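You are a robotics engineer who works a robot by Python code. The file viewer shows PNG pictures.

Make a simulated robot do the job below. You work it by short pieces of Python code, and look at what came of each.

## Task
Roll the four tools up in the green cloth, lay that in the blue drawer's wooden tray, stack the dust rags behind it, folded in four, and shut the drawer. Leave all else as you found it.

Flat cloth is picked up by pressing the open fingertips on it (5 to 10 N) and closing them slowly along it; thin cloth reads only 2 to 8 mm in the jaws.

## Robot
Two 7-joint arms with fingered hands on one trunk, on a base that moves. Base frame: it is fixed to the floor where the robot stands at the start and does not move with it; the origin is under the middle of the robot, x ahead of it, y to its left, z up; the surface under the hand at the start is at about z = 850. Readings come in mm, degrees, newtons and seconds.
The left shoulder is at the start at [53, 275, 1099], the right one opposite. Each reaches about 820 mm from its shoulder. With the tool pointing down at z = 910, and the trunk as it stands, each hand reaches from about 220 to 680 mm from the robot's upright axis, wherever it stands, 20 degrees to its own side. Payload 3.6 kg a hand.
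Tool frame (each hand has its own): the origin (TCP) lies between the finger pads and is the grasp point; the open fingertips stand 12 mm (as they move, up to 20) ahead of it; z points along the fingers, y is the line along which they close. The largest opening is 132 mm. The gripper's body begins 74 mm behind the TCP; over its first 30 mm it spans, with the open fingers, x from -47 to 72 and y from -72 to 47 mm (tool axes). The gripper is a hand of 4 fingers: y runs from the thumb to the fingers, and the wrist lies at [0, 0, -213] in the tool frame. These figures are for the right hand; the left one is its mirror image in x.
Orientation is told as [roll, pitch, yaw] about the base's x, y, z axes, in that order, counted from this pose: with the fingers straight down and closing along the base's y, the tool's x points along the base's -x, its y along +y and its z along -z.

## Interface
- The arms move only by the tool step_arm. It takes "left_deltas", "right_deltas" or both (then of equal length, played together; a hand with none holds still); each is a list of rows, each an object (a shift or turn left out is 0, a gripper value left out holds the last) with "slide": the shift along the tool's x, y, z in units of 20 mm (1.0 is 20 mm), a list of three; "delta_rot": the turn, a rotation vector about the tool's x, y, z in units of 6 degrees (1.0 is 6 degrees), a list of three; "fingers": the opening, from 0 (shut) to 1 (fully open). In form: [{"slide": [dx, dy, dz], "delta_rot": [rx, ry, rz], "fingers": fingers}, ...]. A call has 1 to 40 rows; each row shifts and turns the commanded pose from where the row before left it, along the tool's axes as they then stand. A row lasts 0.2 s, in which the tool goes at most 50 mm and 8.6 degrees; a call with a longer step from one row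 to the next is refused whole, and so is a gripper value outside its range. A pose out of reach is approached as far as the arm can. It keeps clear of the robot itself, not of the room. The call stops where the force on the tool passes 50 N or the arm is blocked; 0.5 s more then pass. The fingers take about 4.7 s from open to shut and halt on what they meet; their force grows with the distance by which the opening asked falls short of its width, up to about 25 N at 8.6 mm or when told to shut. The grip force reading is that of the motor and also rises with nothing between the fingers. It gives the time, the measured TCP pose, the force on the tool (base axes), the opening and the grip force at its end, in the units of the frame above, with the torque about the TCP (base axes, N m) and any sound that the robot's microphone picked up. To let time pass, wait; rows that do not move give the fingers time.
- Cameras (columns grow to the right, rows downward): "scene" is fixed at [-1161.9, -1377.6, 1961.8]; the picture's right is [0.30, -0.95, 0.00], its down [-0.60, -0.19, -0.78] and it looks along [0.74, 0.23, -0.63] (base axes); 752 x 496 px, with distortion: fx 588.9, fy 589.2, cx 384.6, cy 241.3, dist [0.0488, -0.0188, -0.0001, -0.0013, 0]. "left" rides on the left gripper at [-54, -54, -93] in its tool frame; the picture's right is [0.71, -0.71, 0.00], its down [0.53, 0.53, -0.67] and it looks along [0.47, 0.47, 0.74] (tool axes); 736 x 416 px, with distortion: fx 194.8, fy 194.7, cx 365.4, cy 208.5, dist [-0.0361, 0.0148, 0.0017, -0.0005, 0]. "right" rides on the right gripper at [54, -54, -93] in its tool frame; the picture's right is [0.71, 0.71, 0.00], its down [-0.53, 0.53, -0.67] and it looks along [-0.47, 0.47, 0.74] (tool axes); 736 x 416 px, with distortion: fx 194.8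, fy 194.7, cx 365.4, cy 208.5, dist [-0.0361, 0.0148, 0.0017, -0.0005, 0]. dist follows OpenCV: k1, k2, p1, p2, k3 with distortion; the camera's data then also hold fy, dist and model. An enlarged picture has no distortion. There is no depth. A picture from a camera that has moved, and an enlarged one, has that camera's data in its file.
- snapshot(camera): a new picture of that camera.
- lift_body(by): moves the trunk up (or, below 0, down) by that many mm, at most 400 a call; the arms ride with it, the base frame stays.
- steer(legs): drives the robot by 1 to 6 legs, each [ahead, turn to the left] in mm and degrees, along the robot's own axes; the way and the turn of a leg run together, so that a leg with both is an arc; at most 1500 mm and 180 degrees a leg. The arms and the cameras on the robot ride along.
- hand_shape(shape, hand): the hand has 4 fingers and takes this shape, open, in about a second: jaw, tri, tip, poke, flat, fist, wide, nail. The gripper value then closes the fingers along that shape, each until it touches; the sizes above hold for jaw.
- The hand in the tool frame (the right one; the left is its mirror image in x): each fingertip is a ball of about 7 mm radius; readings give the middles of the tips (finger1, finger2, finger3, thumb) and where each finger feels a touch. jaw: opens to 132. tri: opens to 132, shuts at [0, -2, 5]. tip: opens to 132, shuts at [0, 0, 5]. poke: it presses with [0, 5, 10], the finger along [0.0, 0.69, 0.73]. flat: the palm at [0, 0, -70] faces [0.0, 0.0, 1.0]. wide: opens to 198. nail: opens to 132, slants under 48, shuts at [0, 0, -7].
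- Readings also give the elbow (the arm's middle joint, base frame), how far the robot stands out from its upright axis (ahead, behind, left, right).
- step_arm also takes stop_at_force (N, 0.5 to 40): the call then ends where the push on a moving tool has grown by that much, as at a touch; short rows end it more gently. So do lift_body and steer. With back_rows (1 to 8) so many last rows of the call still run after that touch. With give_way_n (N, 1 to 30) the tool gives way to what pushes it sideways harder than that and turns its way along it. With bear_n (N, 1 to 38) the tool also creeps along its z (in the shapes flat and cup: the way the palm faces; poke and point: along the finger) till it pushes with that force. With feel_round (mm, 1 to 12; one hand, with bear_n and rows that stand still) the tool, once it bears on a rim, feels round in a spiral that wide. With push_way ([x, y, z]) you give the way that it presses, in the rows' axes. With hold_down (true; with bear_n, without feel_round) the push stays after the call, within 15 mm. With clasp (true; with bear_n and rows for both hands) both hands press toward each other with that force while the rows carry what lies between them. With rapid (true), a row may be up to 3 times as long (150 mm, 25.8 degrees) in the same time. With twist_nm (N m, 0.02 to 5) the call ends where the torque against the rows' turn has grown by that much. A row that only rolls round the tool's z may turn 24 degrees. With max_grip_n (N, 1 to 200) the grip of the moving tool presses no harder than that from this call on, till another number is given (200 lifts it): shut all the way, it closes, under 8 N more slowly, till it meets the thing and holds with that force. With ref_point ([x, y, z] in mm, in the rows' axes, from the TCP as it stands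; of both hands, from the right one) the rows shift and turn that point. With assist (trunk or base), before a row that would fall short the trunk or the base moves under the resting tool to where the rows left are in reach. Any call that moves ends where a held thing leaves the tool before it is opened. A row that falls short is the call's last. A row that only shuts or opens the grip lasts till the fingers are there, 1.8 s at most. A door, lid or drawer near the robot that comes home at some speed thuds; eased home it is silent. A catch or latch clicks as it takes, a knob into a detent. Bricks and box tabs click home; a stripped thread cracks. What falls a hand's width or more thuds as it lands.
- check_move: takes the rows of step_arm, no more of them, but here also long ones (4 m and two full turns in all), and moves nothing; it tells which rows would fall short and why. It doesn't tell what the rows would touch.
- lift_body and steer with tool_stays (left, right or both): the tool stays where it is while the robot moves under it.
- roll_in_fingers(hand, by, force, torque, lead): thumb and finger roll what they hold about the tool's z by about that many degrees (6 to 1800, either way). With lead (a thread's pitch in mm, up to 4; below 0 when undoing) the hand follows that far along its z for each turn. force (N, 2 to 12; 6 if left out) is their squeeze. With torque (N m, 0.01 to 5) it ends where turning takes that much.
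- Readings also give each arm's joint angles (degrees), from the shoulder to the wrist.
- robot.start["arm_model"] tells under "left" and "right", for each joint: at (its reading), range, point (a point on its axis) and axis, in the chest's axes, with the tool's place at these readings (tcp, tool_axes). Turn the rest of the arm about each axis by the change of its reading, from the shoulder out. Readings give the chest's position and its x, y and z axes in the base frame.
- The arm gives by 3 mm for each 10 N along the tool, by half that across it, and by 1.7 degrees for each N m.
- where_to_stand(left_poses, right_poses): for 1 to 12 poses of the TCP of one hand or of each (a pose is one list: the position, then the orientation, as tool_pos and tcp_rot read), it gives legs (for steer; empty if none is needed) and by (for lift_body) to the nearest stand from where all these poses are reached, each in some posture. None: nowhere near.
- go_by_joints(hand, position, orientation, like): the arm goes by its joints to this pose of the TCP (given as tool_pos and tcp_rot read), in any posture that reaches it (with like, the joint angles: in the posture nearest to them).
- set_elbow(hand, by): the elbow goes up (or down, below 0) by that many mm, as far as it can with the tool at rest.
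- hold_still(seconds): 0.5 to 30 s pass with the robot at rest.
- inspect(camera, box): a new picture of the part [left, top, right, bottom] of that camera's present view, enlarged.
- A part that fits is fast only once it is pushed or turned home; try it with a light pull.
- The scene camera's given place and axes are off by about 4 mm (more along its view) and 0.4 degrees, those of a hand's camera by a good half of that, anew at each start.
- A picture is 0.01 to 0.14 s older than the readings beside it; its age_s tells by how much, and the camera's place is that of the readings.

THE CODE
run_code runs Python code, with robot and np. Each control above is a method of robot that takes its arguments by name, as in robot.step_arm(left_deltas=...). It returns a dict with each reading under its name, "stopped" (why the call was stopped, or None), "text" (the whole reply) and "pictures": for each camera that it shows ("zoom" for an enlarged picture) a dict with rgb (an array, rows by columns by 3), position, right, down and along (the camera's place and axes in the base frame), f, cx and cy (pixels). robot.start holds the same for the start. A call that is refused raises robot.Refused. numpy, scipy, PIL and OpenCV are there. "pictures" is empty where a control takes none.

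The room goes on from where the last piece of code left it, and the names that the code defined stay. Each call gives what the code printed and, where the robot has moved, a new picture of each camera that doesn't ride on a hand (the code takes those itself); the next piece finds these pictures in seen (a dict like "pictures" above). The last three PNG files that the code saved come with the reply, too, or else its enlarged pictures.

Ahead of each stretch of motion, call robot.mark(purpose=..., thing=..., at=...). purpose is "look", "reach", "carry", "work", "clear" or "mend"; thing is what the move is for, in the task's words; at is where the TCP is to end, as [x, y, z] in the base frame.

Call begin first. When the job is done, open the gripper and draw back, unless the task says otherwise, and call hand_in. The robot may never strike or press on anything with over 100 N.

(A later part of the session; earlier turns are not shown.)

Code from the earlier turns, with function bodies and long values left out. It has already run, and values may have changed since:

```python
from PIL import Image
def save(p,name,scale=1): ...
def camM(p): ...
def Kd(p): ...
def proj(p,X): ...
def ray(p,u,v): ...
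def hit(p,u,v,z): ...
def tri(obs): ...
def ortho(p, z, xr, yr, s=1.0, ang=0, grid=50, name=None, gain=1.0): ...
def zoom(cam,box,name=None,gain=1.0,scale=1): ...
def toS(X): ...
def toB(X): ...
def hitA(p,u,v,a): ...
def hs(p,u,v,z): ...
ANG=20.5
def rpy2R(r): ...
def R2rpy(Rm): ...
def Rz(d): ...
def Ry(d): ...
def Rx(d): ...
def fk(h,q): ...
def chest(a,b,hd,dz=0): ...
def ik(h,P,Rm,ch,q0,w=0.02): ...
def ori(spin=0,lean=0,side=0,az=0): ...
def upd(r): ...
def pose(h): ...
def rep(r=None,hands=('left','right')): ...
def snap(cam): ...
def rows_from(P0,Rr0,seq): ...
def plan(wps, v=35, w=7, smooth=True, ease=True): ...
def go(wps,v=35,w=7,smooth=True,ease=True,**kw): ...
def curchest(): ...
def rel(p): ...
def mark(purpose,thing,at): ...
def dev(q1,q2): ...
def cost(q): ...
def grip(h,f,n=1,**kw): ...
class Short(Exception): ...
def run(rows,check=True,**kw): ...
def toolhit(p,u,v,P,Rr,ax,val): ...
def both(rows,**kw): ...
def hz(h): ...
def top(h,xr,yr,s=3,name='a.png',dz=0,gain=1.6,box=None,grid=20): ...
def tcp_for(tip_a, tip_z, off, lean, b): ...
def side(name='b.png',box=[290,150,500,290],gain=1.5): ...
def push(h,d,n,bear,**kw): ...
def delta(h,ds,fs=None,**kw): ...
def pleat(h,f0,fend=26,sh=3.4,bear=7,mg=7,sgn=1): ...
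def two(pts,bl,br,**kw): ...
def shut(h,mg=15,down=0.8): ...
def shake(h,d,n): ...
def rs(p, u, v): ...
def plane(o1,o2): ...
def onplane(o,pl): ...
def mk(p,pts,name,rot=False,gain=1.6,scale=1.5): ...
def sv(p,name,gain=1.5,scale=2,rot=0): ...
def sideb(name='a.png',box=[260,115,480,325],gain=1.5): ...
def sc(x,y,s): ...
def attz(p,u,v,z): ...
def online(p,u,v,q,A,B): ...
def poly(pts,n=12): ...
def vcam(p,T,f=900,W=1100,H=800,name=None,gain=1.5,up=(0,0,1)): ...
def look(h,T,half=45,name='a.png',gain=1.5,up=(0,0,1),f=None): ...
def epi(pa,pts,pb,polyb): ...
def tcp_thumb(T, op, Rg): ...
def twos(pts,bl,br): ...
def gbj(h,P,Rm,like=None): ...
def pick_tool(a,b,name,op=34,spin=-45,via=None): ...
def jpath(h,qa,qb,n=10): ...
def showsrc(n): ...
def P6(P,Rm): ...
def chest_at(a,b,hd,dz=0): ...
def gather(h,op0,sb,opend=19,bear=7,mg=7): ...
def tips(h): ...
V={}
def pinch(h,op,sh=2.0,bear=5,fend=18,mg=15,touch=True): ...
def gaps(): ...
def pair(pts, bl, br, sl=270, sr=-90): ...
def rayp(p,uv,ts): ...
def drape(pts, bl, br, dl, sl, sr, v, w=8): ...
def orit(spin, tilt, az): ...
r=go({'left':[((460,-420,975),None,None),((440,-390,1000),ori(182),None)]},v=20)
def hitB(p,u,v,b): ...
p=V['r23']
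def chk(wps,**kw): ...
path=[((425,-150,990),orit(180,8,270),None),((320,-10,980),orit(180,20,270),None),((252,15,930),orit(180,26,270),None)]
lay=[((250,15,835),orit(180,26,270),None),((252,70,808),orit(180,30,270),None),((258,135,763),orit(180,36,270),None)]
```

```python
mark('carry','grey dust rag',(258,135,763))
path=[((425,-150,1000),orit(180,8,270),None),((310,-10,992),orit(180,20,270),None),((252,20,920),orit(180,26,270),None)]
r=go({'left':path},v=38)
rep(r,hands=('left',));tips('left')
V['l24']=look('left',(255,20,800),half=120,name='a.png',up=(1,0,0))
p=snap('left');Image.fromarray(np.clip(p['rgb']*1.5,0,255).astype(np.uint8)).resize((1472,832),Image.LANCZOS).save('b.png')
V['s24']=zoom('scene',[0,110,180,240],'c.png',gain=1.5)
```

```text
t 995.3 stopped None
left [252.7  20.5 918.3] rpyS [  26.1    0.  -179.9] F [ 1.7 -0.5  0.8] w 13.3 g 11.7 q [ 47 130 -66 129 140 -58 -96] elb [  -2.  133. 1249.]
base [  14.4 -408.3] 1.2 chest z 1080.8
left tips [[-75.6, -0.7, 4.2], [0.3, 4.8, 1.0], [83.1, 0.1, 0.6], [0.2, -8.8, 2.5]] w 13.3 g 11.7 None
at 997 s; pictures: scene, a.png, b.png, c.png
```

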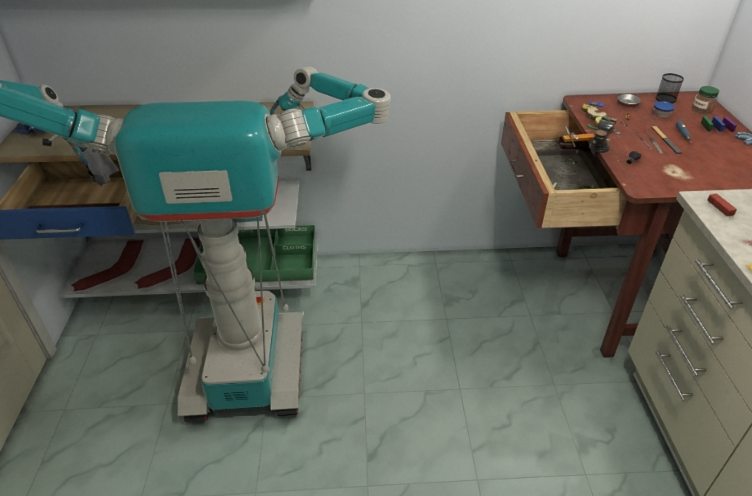

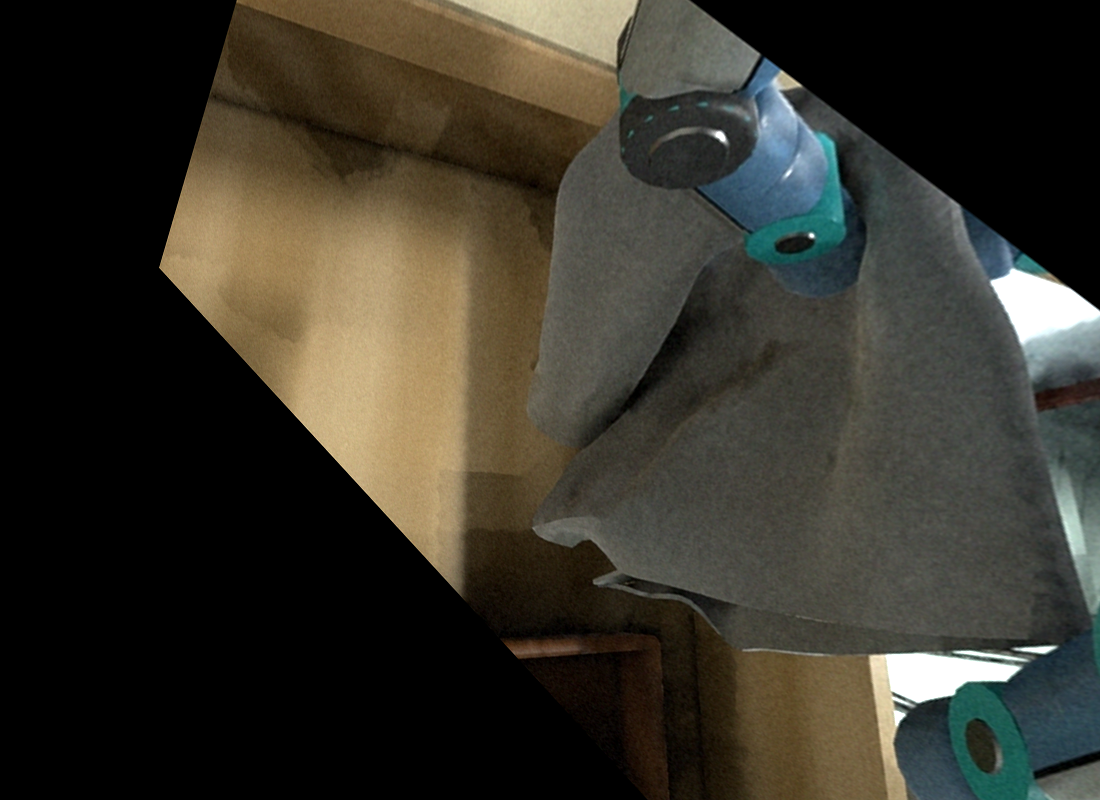

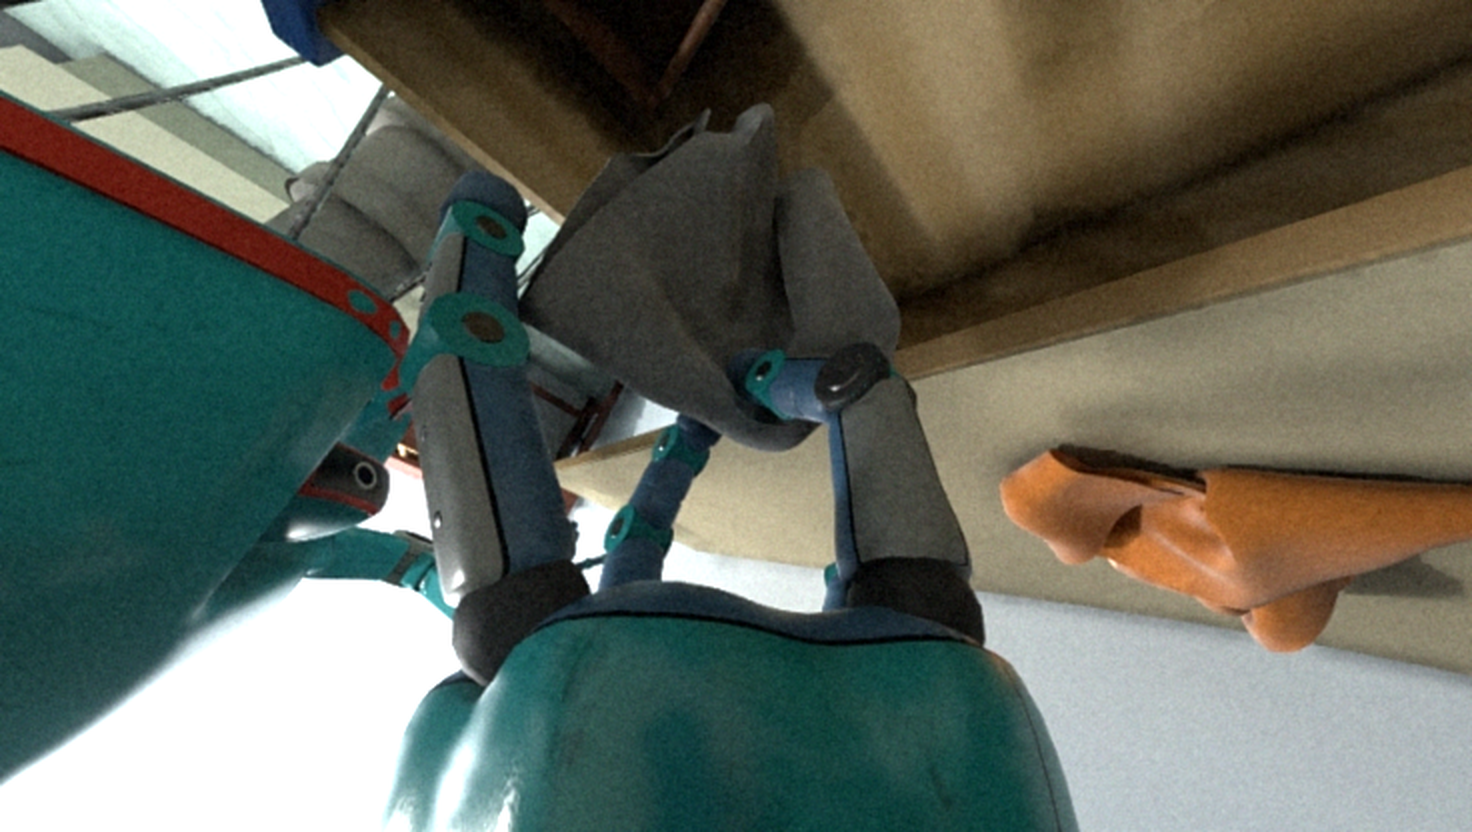

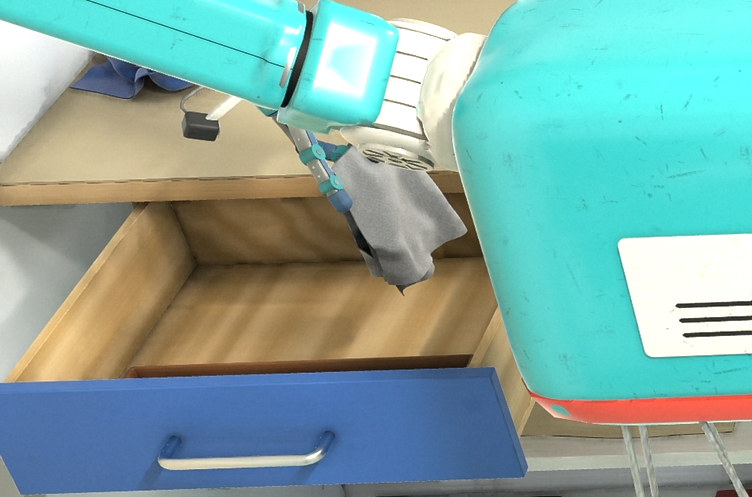

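```python
p=V['l24']
print('shelf top edge',hs(p,440,3,848.5).round(),hs(p,615,68,848.5).round(),' lower edge',hs(p,240,3,826).round(),hs(p,610,125,826).round())
print('tray rim',hs(p,510,641,748).round(),hs(p,657,635,748).round(),'back wall',hs(p,215,97,722).round(),hs(p,555,190,722).round())
s=V['s24']
for a,b in [((595,582),(403,294)),((533,527),(385,283)),((535,415),(415,283)),((1093,625),(348,205))]:
    X,e=tri([(p,*a),(s,*b)]);print(toS(X).round(),np.round(e,1))
print(hitA(s,467,233,300).round(),hitA(s,467,233,200).round())
print(toS(p['position']))
```

```text
shelf top edge [341.  75. 848.] [342.  23. 848.]  lower edge [341. 121. 826.] [343.  11. 826.]
tray rim [179.  10. 748.] [179. -54. 748.] back wall [388. 133. 722.] [391. -21. 722.]
[199.   8. 805.] [0.1 0.1]
[214.  29. 807.] [0.5 0.5]
[253.  19. 783.] [1.7 1.7]
[185.  12. 922.] [12.7 12.7]
[300. -20. 806.] [200. -66. 867.]
[197.8 108.3 978.6]
at 997 s; pictures: none, as the robot has not moved
```

```python
lay=[((243,14,880),orit(180,26,270),None),((243,20,860),orit(180,27,270),None),((243,58,845),orit(180,29,270),None),((244,98,820),orit(180,32,270),None)]
r=go({'left':lay},v=14,stop_at_force=6)
rep(r,hands=('left',));tips('left')
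V['l25']=look('left',(250,60,760),half=120,name='a.png',up=(1,0,0))
V['s25']=zoom('scene',[0,130,150,230],'c.png',gain=1.5)
```

```text
t 1003.0 stopped None
left [244.8  97.7 820.1] rpyS [ 31.8   0.1 179.9] F [ 2.2 -0.2  0.4] w 13.3 g 11.7 q [  42  118  -83  109  147  -55 -122] elb [  39.  162. 1202.]
base [  14.4 -408.3] 1.2 chest z 1080.8
left tips [[-75.6, -0.7, 4.2], [0.3, 4.8, 1.0], [83.1, 0.1, 0.6], [0.2, -8.8, 2.5]] w 13.3 g 11.7 None
at 1003 s; pictures: scene, a.png, c.png
```

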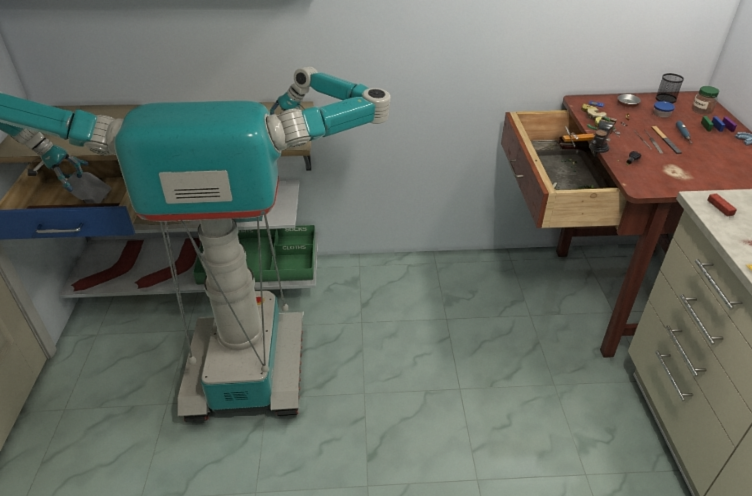

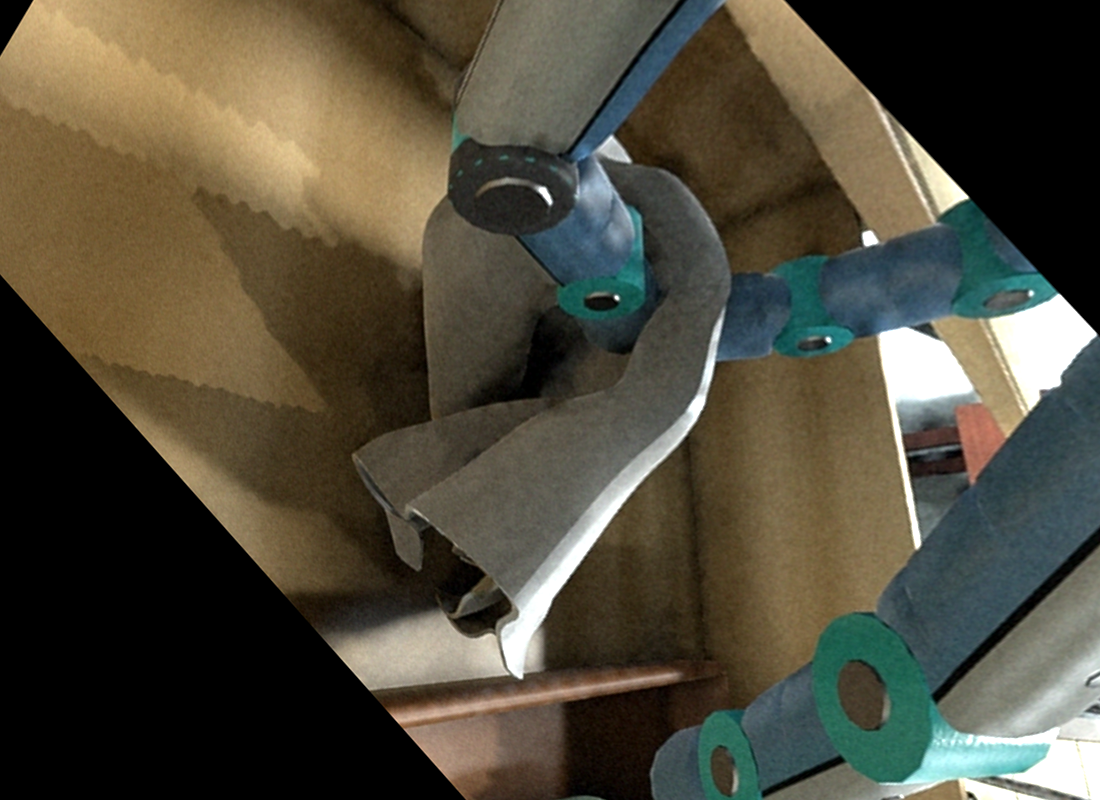

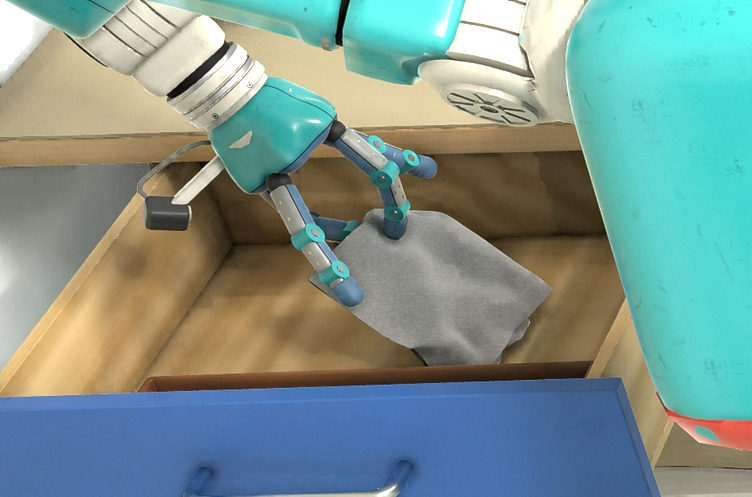

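```python
lay=[((248,118,800),orit(180,34,270),None),((262,140,776),orit(180,37,270),None),((272,152,760),orit(180,39,270),None)]
r=go({'left':lay},v=12,stop_at_force=6)
rep(r,hands=('left',));tips('left')
V['l26']=look('left',(255,100,735),half=120,name='a.png',up=(1,0,0))
V['s26']=zoom('scene',[0,130,150,230],'c.png',gain=1.5)
```

```text
t 1007.0 stopped None
left [271.8 152.1 760. ] rpyS [ 38.9  -0.1 179.7] F [ 1.7 -0.2  0.7] w 13.3 g 11.9 q [  38  101  -86   81  157  -67 -137] elb [  91.  181. 1128.]
base [  14.4 -408.3] 1.2 chest z 1080.8
left tips [[-75.6, -0.7, 4.2], [0.3, 4.8, 1.0], [83.1, 0.1, 0.6], [0.2, -8.8, 2.5]] w 13.3 g 11.9 None
at 1007 s; pictures: scene, a.png, c.png
```

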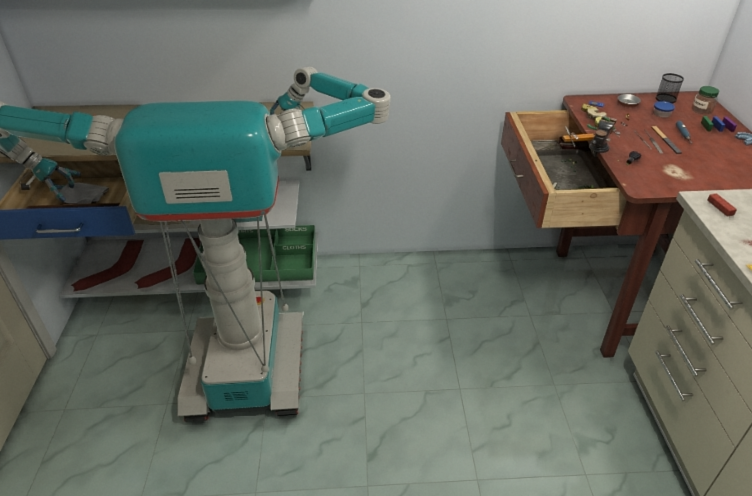

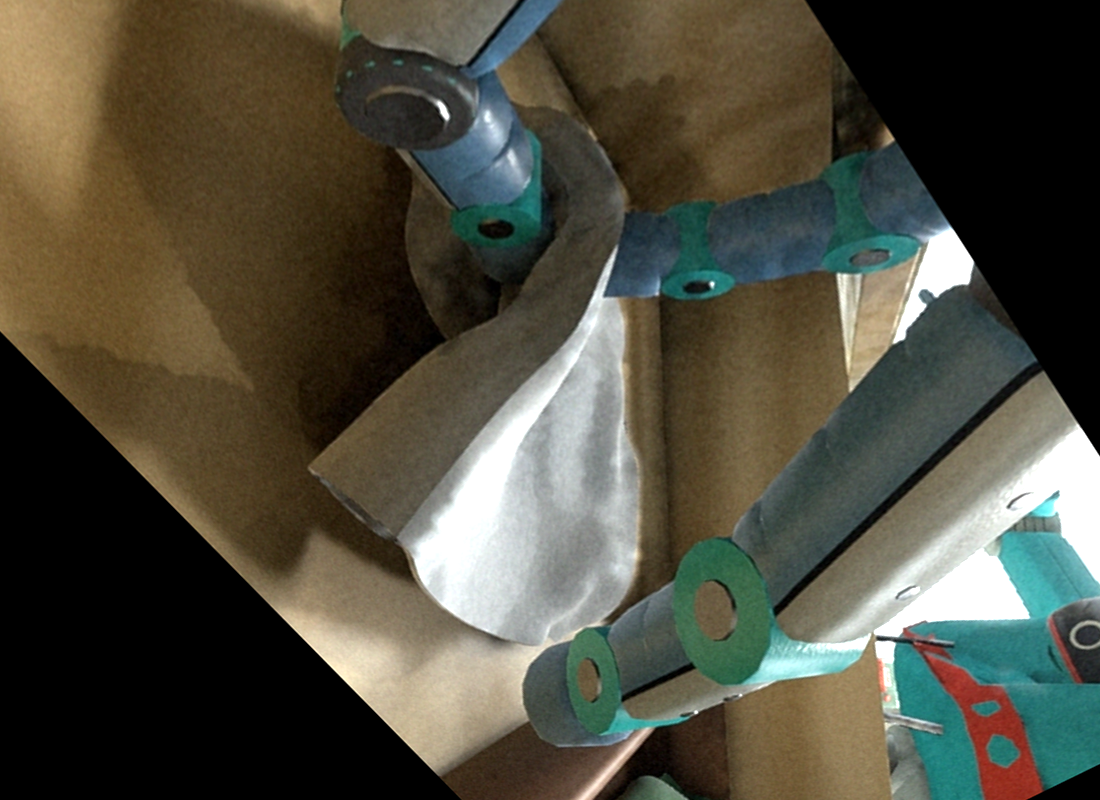

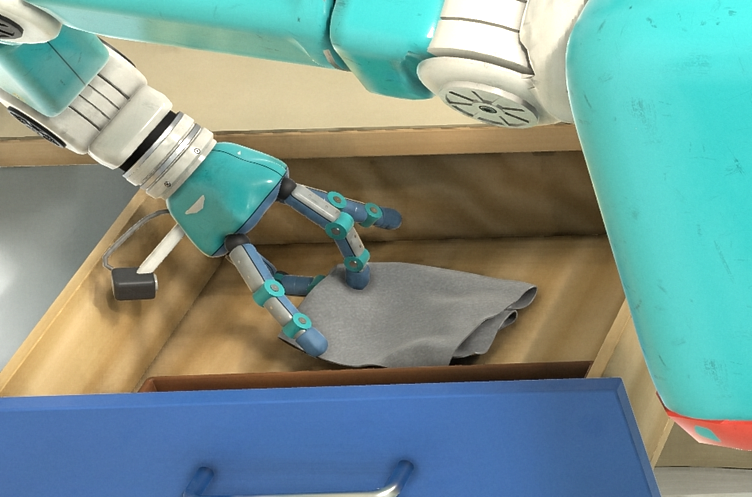

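```python
mark('clear','grey dust rag',(255,165,800))
r=go({'left':[((272,154,759),orit(180,36,270),20),((272,162,760),orit(180,30,270),36),((272,170,763),orit(180,25,270),40)]},v=6,w=3,stop_at_force=6)
rep(r,hands=('left',));tips('left')
V['l27']=look('left',(255,110,735),half=120,name='a.png',up=(1,0,0))
V['s27']=zoom('scene',[0,130,150,230],'c.png',gain=1.5)
```

```text
t 1008.6 stopped None
left [271.8 169.4 763.2] rpyS [ 25.3   0.2 180. ] F [ 2.1 -0.1  0.5] w 40.3 g 0.1 q [  41  107  -85   91  143  -56 -125] elb [  76.  177. 1154.]
base [  14.4 -408.3] 1.2 chest z 1080.9
left tips [[-90.1, -0.6, -4.9], [0.2, 27.7, 5.0], [90.9, 0.0, -5.6], [-0.4, -26.7, 5.0]] w 40.3 g 0.1 None
at 1009 s; pictures: scene, a.png, c.png
```

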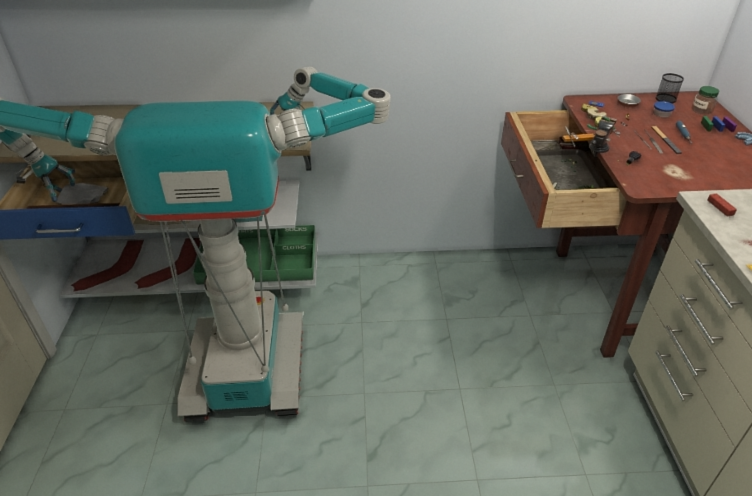

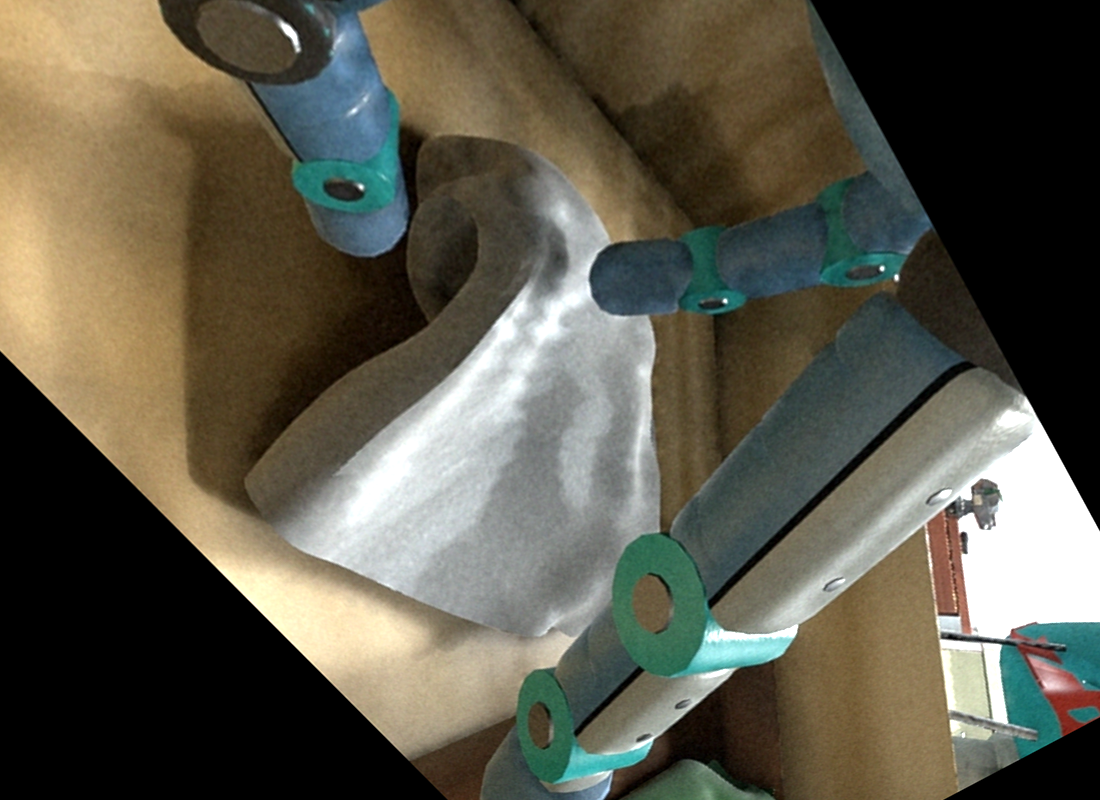

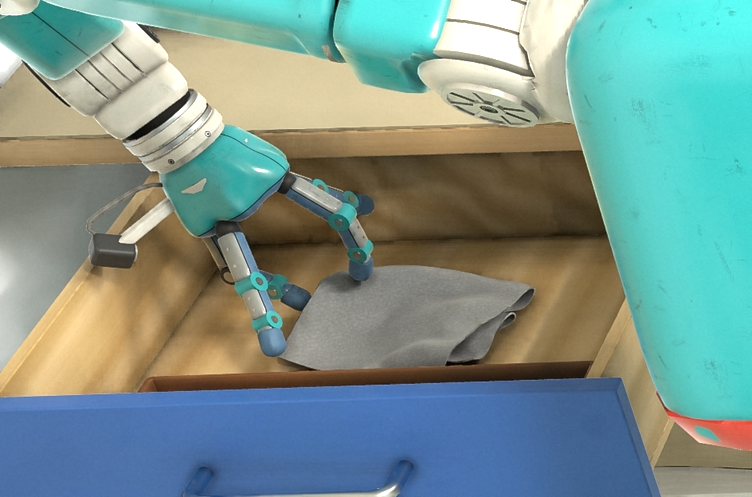

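```python
mark('clear','grey dust rag',(225,120,900))
r=go({'left':[((258,162,790),orit(180,24,270),30),((230,150,812),orit(180,22,270),26),((226,135,890),orit(180,20,270),26)]},v=[15,18,28],stop_at_force=None) if False else go({'left':[((258,162,790),orit(180,24,270),30),((230,150,812),orit(180,22,270),26),((226,135,890),orit(180,20,270),26)]},v=[15,18,28])
rep(r,hands=('left',));tips('left')
V['l28']=look('left',(265,100,735),half=75,name='a.png',up=(1,0,0))
p=snap('left');ortho(p,730,(160,380),(-20,240),4,ang=ANG,name='b.png',gain=1.6,grid=20)
V['s28']=zoom('scene',[30,160,130,225],'c.png',gain=1.5)
```

```text
t 1010.6 stopped None
left [226.  135.4 889.5] rpyS [  20.     0.2 -179.7] F [ 2.1 -0.1  0.1] w 25.9 g 0.1 q [  48  131  -80  114  137  -61 -113] elb [ -10.  134. 1244.]
base [  14.4 -408.3] 1.2 chest z 1080.3
left tips [[-95.8, 0.1, -9.4], [0.2, 20.0, 4.9], [95.2, -0.1, -7.8], [-0.4, -19.3, 5.0]] w 25.9 g 0.1 None
at 1011 s; pictures: scene, a.png, b.png, c.png
```

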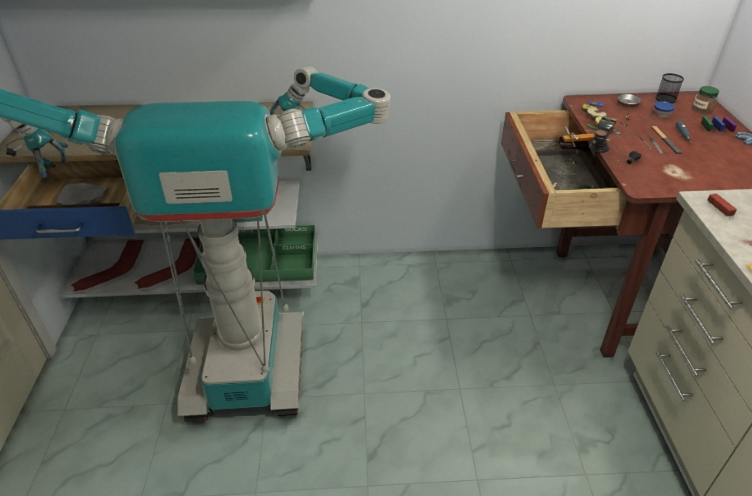

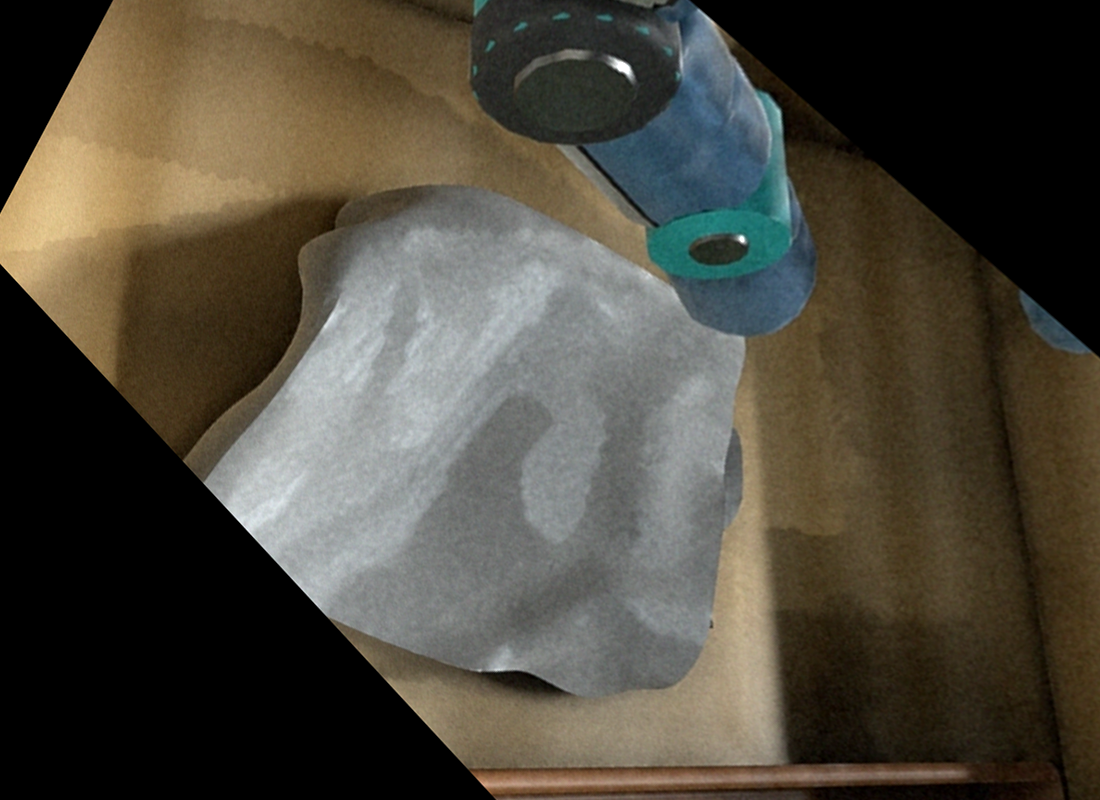

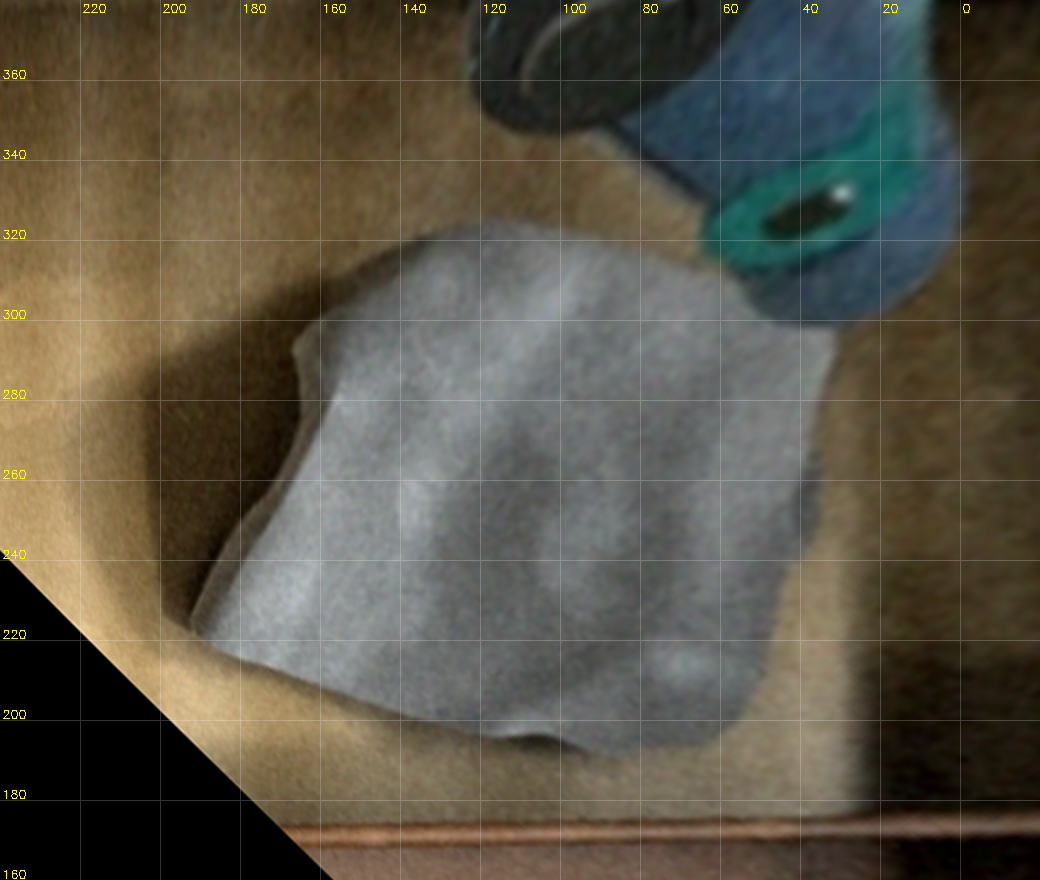

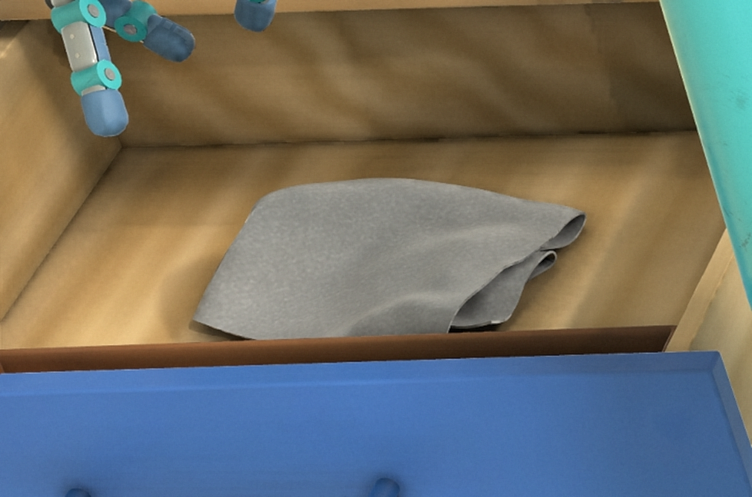

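```python
p=V['l28'];s=V['s28']
def epi(p,uv,s,zs):
    for z in zs:
        X=hit(p,*uv,z);print(uv,z,toS(X).round(),proj(s,X)[0].round())
epi(p,(303,248),s,(725,735,745,755,765))
epi(p,(450,186),s,(725,735,745,755,765))
epi(p,(744,345),s,(725,735,745,755))
epi(p,(738,435),s,(725,735,745))
X,e=tri([(V['l27'],247,482),(s,193,321)]);print(toS(X).round(),e)
X,e=tri([(V['l27'],430,205),(p,303,248)]);print(toS(X).round(),e)
```

```text
(303, 248) 725 [298. 165. 725.] [319. 238.]
(303, 248) 735 [292. 167. 735.] [303. 227.]
(303, 248) 745 [287. 169. 745.] [287. 216.]
(303, 248) 755 [282. 171. 755.] [271. 205.]
(303, 248) 765 [276. 174. 765.] [255. 194.]
(450, 186) 725 [327. 126. 725.] [421. 202.]
(450, 186) 735 [320. 130. 735.] [402. 193.]
(450, 186) 745 [314. 134. 745.] [382. 183.]
(450, 186) 755 [307. 138. 755.] [362. 174.]
(450, 186) 765 [300. 142. 765.] [343. 164.]
(744, 345) 725 [299.  27. 725.] [610. 229.]
(744, 345) 735 [293.  35. 735.] [583. 218.]
(744, 345) 745 [288.  43. 745.] [556. 208.]
(744, 345) 755 [282.  52. 755.] [529. 197.]
(738, 435) 725 [269.  32. 725.] [581. 264.]
(738, 435) 735 [265.  40. 735.] [555. 252.]
(738, 435) 745 [261.  48. 745.] [529. 240.]
[226. 195. 730.] [1.4510628581254212, 1.4510628581252834]
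[286. 168. 743.] [2.307031369246951, 2.307031369246894]
at 1011 s; pictures: none, as the robot has not moved
```

```python
mark('work','grey dust rag',(268,130,742))
Rl=orit(210,0,270)
chk({'left':[((245,132,850),orit(198,8,270),66),((268,130,785),Rl,66),((268,130,735),Rl,66)]},v=20)
r=upd(robot.hand_shape(shape='jaw',hand='left'))
r=go({'left':[((240,132,855),orit(198,8,270),66),((266,130,790),Rl,66)]},v=10,w=4)
rep(r,hands=('left',));tips('left')
V['s29']=zoom('scene',[0,130,150,230],'c.png',gain=1.5)
```

```text
11 every row is in reach
left fingertips at the last pose, as now bent (base frame): [[144.0, 141.0, 744.0], [221.0, 202.0, 730.0], [266.0, 288.0, 742.0], [191.0, 227.0, 730.0]]
t 1014.7 stopped None
left [266.2 130.8 789.7] rpyS [  -0.1    0.1 -150.1] F [ 1.9 -0.1  0.4] w 66.2 g 0.1 q [ 34 116 -68 122  95 -48 -43] elb [  52.  164. 1197.]
base [  14.4 -408.3] 1.2 chest z 1080.3
left tips [[-39.9, 0.0, 5.2], [-0.2, 39.8, 4.9], [40.2, 0.6, 5.0], [-0.6, -40.2, 5.4]] w 66.2 g 0.1 None
at 1015 s; pictures: scene, c.png
```

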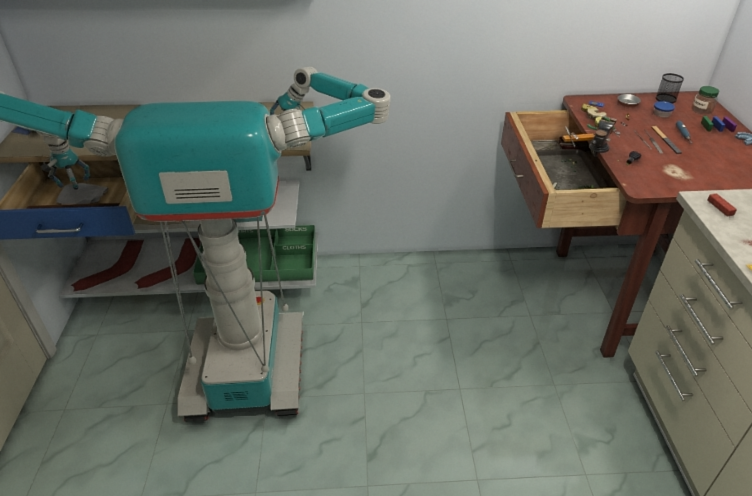

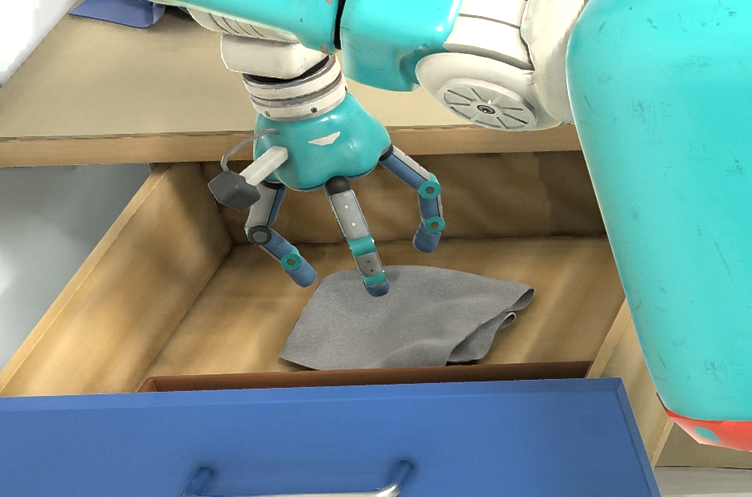

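```python
r=go({'left':[((262,125,772),None,None),((262,125,756),None,None)]},v=12)
r=delta('left',[[0,0,-4]]*7,stop_at_force=12)
rep(r,hands=('left',))
r=upd(robot.step_arm(left_deltas=[{}]*4,bear_n=16))
rep(r,hands=('left',))
V['s30']=zoom('scene',[30,160,130,225],'a.png',gain=1.5)
mark('clear','grey dust rag',(250,125,850))
r=go({'left':[((260,125,790),None,None),((245,125,850),None,None)]},v=22)
V['s31']=zoom('scene',[30,160,130,225],'c.png',gain=1.5)
V['l31']=look('left',(265,100,735),half=85,name='b.png',up=(1,0,0))
```

```text
t 1017.7 stopped stopped in row 7 (left hand): the force on the tool changed by as much as was asked; the commanded pose now lies on the row's line, as far along as the tool got
left [262.4 124.2 739.2] rpyS [  -0.1    0.1 -150.3] F [ 2.  -0.4  5.2] w 65.9 g 0.1 q [ 30 109 -70 120  86 -44 -37] elb [  69.  175. 1163.]
base [  14.4 -408.3] 1.2 chest z 1080.3
t 1018.8 stopped None
left [262.5 124.  738.5] rpyS [  -0.2    0.1 -150.3] F [ 1.5 -0.6 15.7] w 65.2 g 0.0 q [ 30 108 -70 120  86 -44 -37] elb [  69.  176. 1162.]
base [  14.4 -408.3] 1.2 chest z 1080.6
at 1021 s; pictures: scene, a.png, c.png, b.png
```

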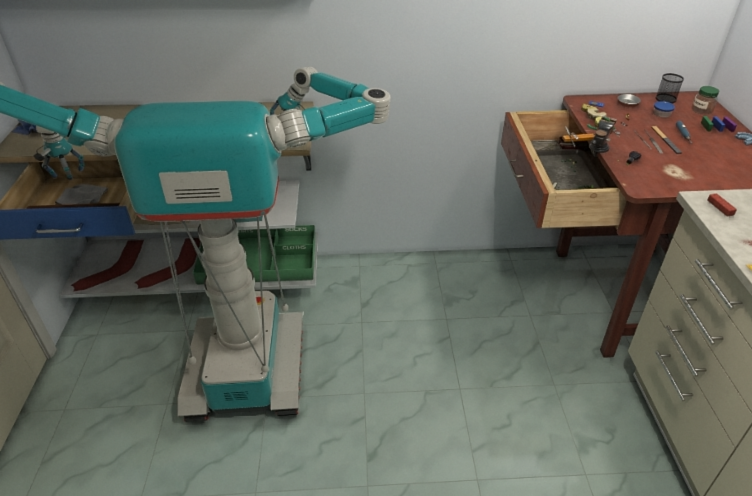

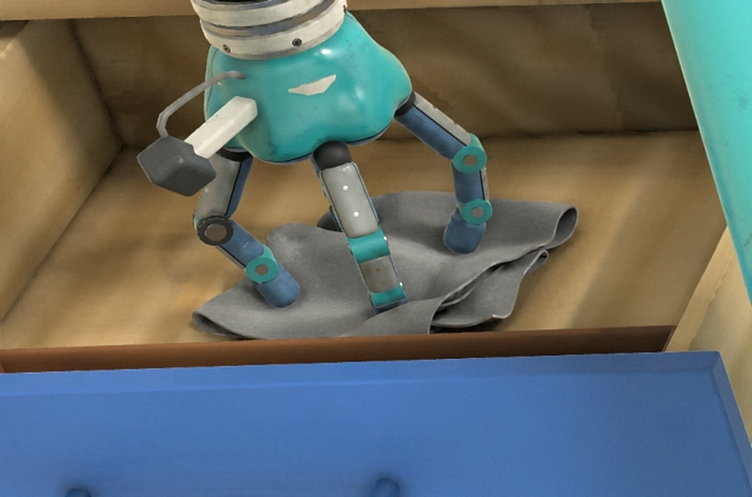

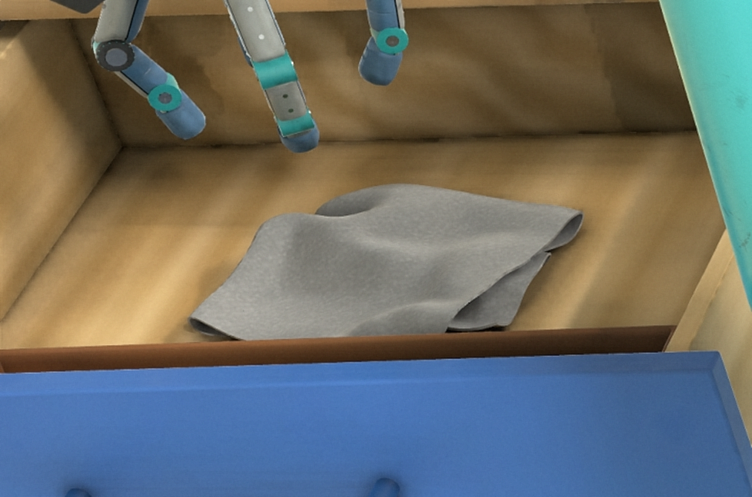

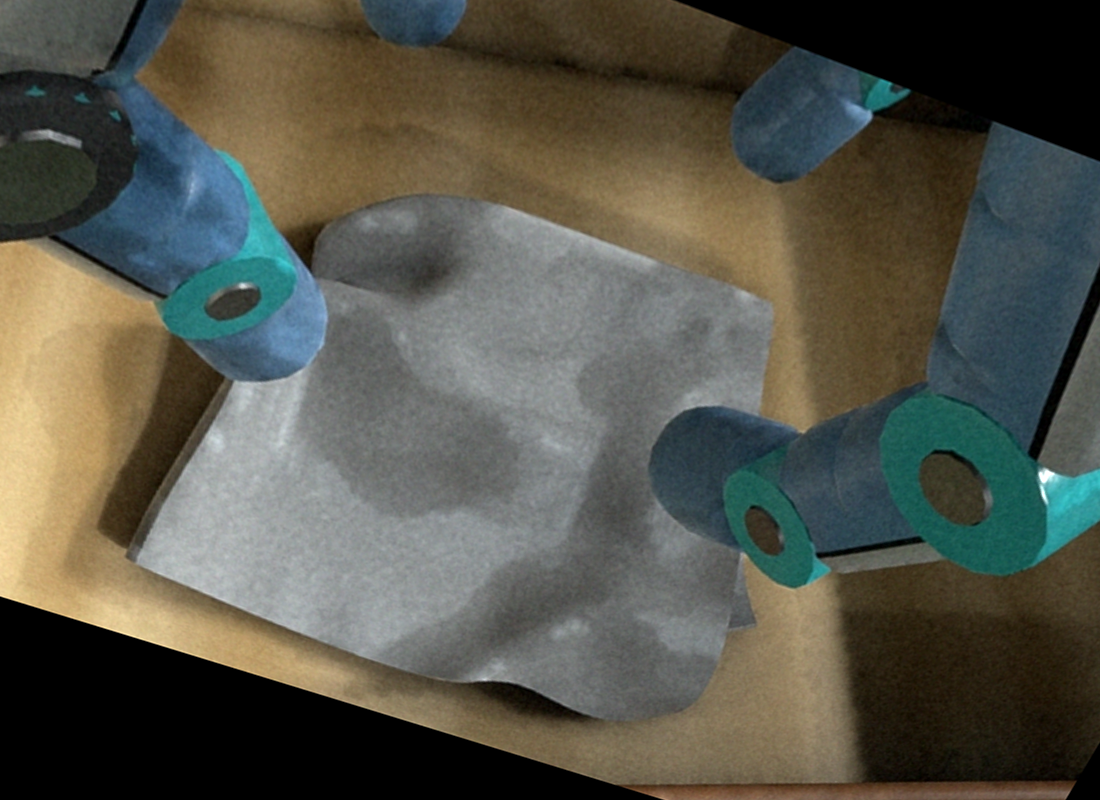

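```python
print([k for k in V.keys()])
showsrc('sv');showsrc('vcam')
for k in ('or1','bl1','sc1'):
    print(k,toS(V[k]['position']).round(),V[k]['rgb'].shape)
Image.fromarray(V['or1']['rgb']).save('a.png');Image.fromarray(V['bl1']['rgb']).save('b.png')
V['s32']=zoom('scene',[0,90,130,170],'c.png',gain=1.5)
```

```text
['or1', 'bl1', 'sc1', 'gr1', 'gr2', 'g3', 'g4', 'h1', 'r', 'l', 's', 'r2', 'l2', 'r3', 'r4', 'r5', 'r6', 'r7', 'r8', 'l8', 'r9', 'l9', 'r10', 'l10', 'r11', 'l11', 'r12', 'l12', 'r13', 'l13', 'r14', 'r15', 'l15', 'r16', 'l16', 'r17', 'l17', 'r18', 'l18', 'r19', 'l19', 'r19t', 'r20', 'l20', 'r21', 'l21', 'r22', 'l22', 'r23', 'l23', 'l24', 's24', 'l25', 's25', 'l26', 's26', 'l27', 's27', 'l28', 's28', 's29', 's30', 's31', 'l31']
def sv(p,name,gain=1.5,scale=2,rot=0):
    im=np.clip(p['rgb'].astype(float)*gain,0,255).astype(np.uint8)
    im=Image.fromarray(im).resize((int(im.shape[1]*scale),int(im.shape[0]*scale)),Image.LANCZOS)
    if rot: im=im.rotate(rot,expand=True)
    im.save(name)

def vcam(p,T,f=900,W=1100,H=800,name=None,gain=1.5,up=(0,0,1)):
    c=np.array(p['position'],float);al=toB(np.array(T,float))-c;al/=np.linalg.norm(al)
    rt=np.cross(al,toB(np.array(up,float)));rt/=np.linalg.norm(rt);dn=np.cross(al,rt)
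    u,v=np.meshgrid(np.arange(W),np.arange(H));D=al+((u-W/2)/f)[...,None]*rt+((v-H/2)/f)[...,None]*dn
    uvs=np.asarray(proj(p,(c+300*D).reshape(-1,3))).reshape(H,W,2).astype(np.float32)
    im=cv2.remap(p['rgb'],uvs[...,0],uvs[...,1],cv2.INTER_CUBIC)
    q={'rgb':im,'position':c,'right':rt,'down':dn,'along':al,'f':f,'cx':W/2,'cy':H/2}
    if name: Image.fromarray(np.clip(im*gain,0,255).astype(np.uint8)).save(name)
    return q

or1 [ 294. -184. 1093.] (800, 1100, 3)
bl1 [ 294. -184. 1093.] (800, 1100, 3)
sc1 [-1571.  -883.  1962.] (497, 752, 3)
at 1021 s; pictures: a.png, b.png, c.png
```

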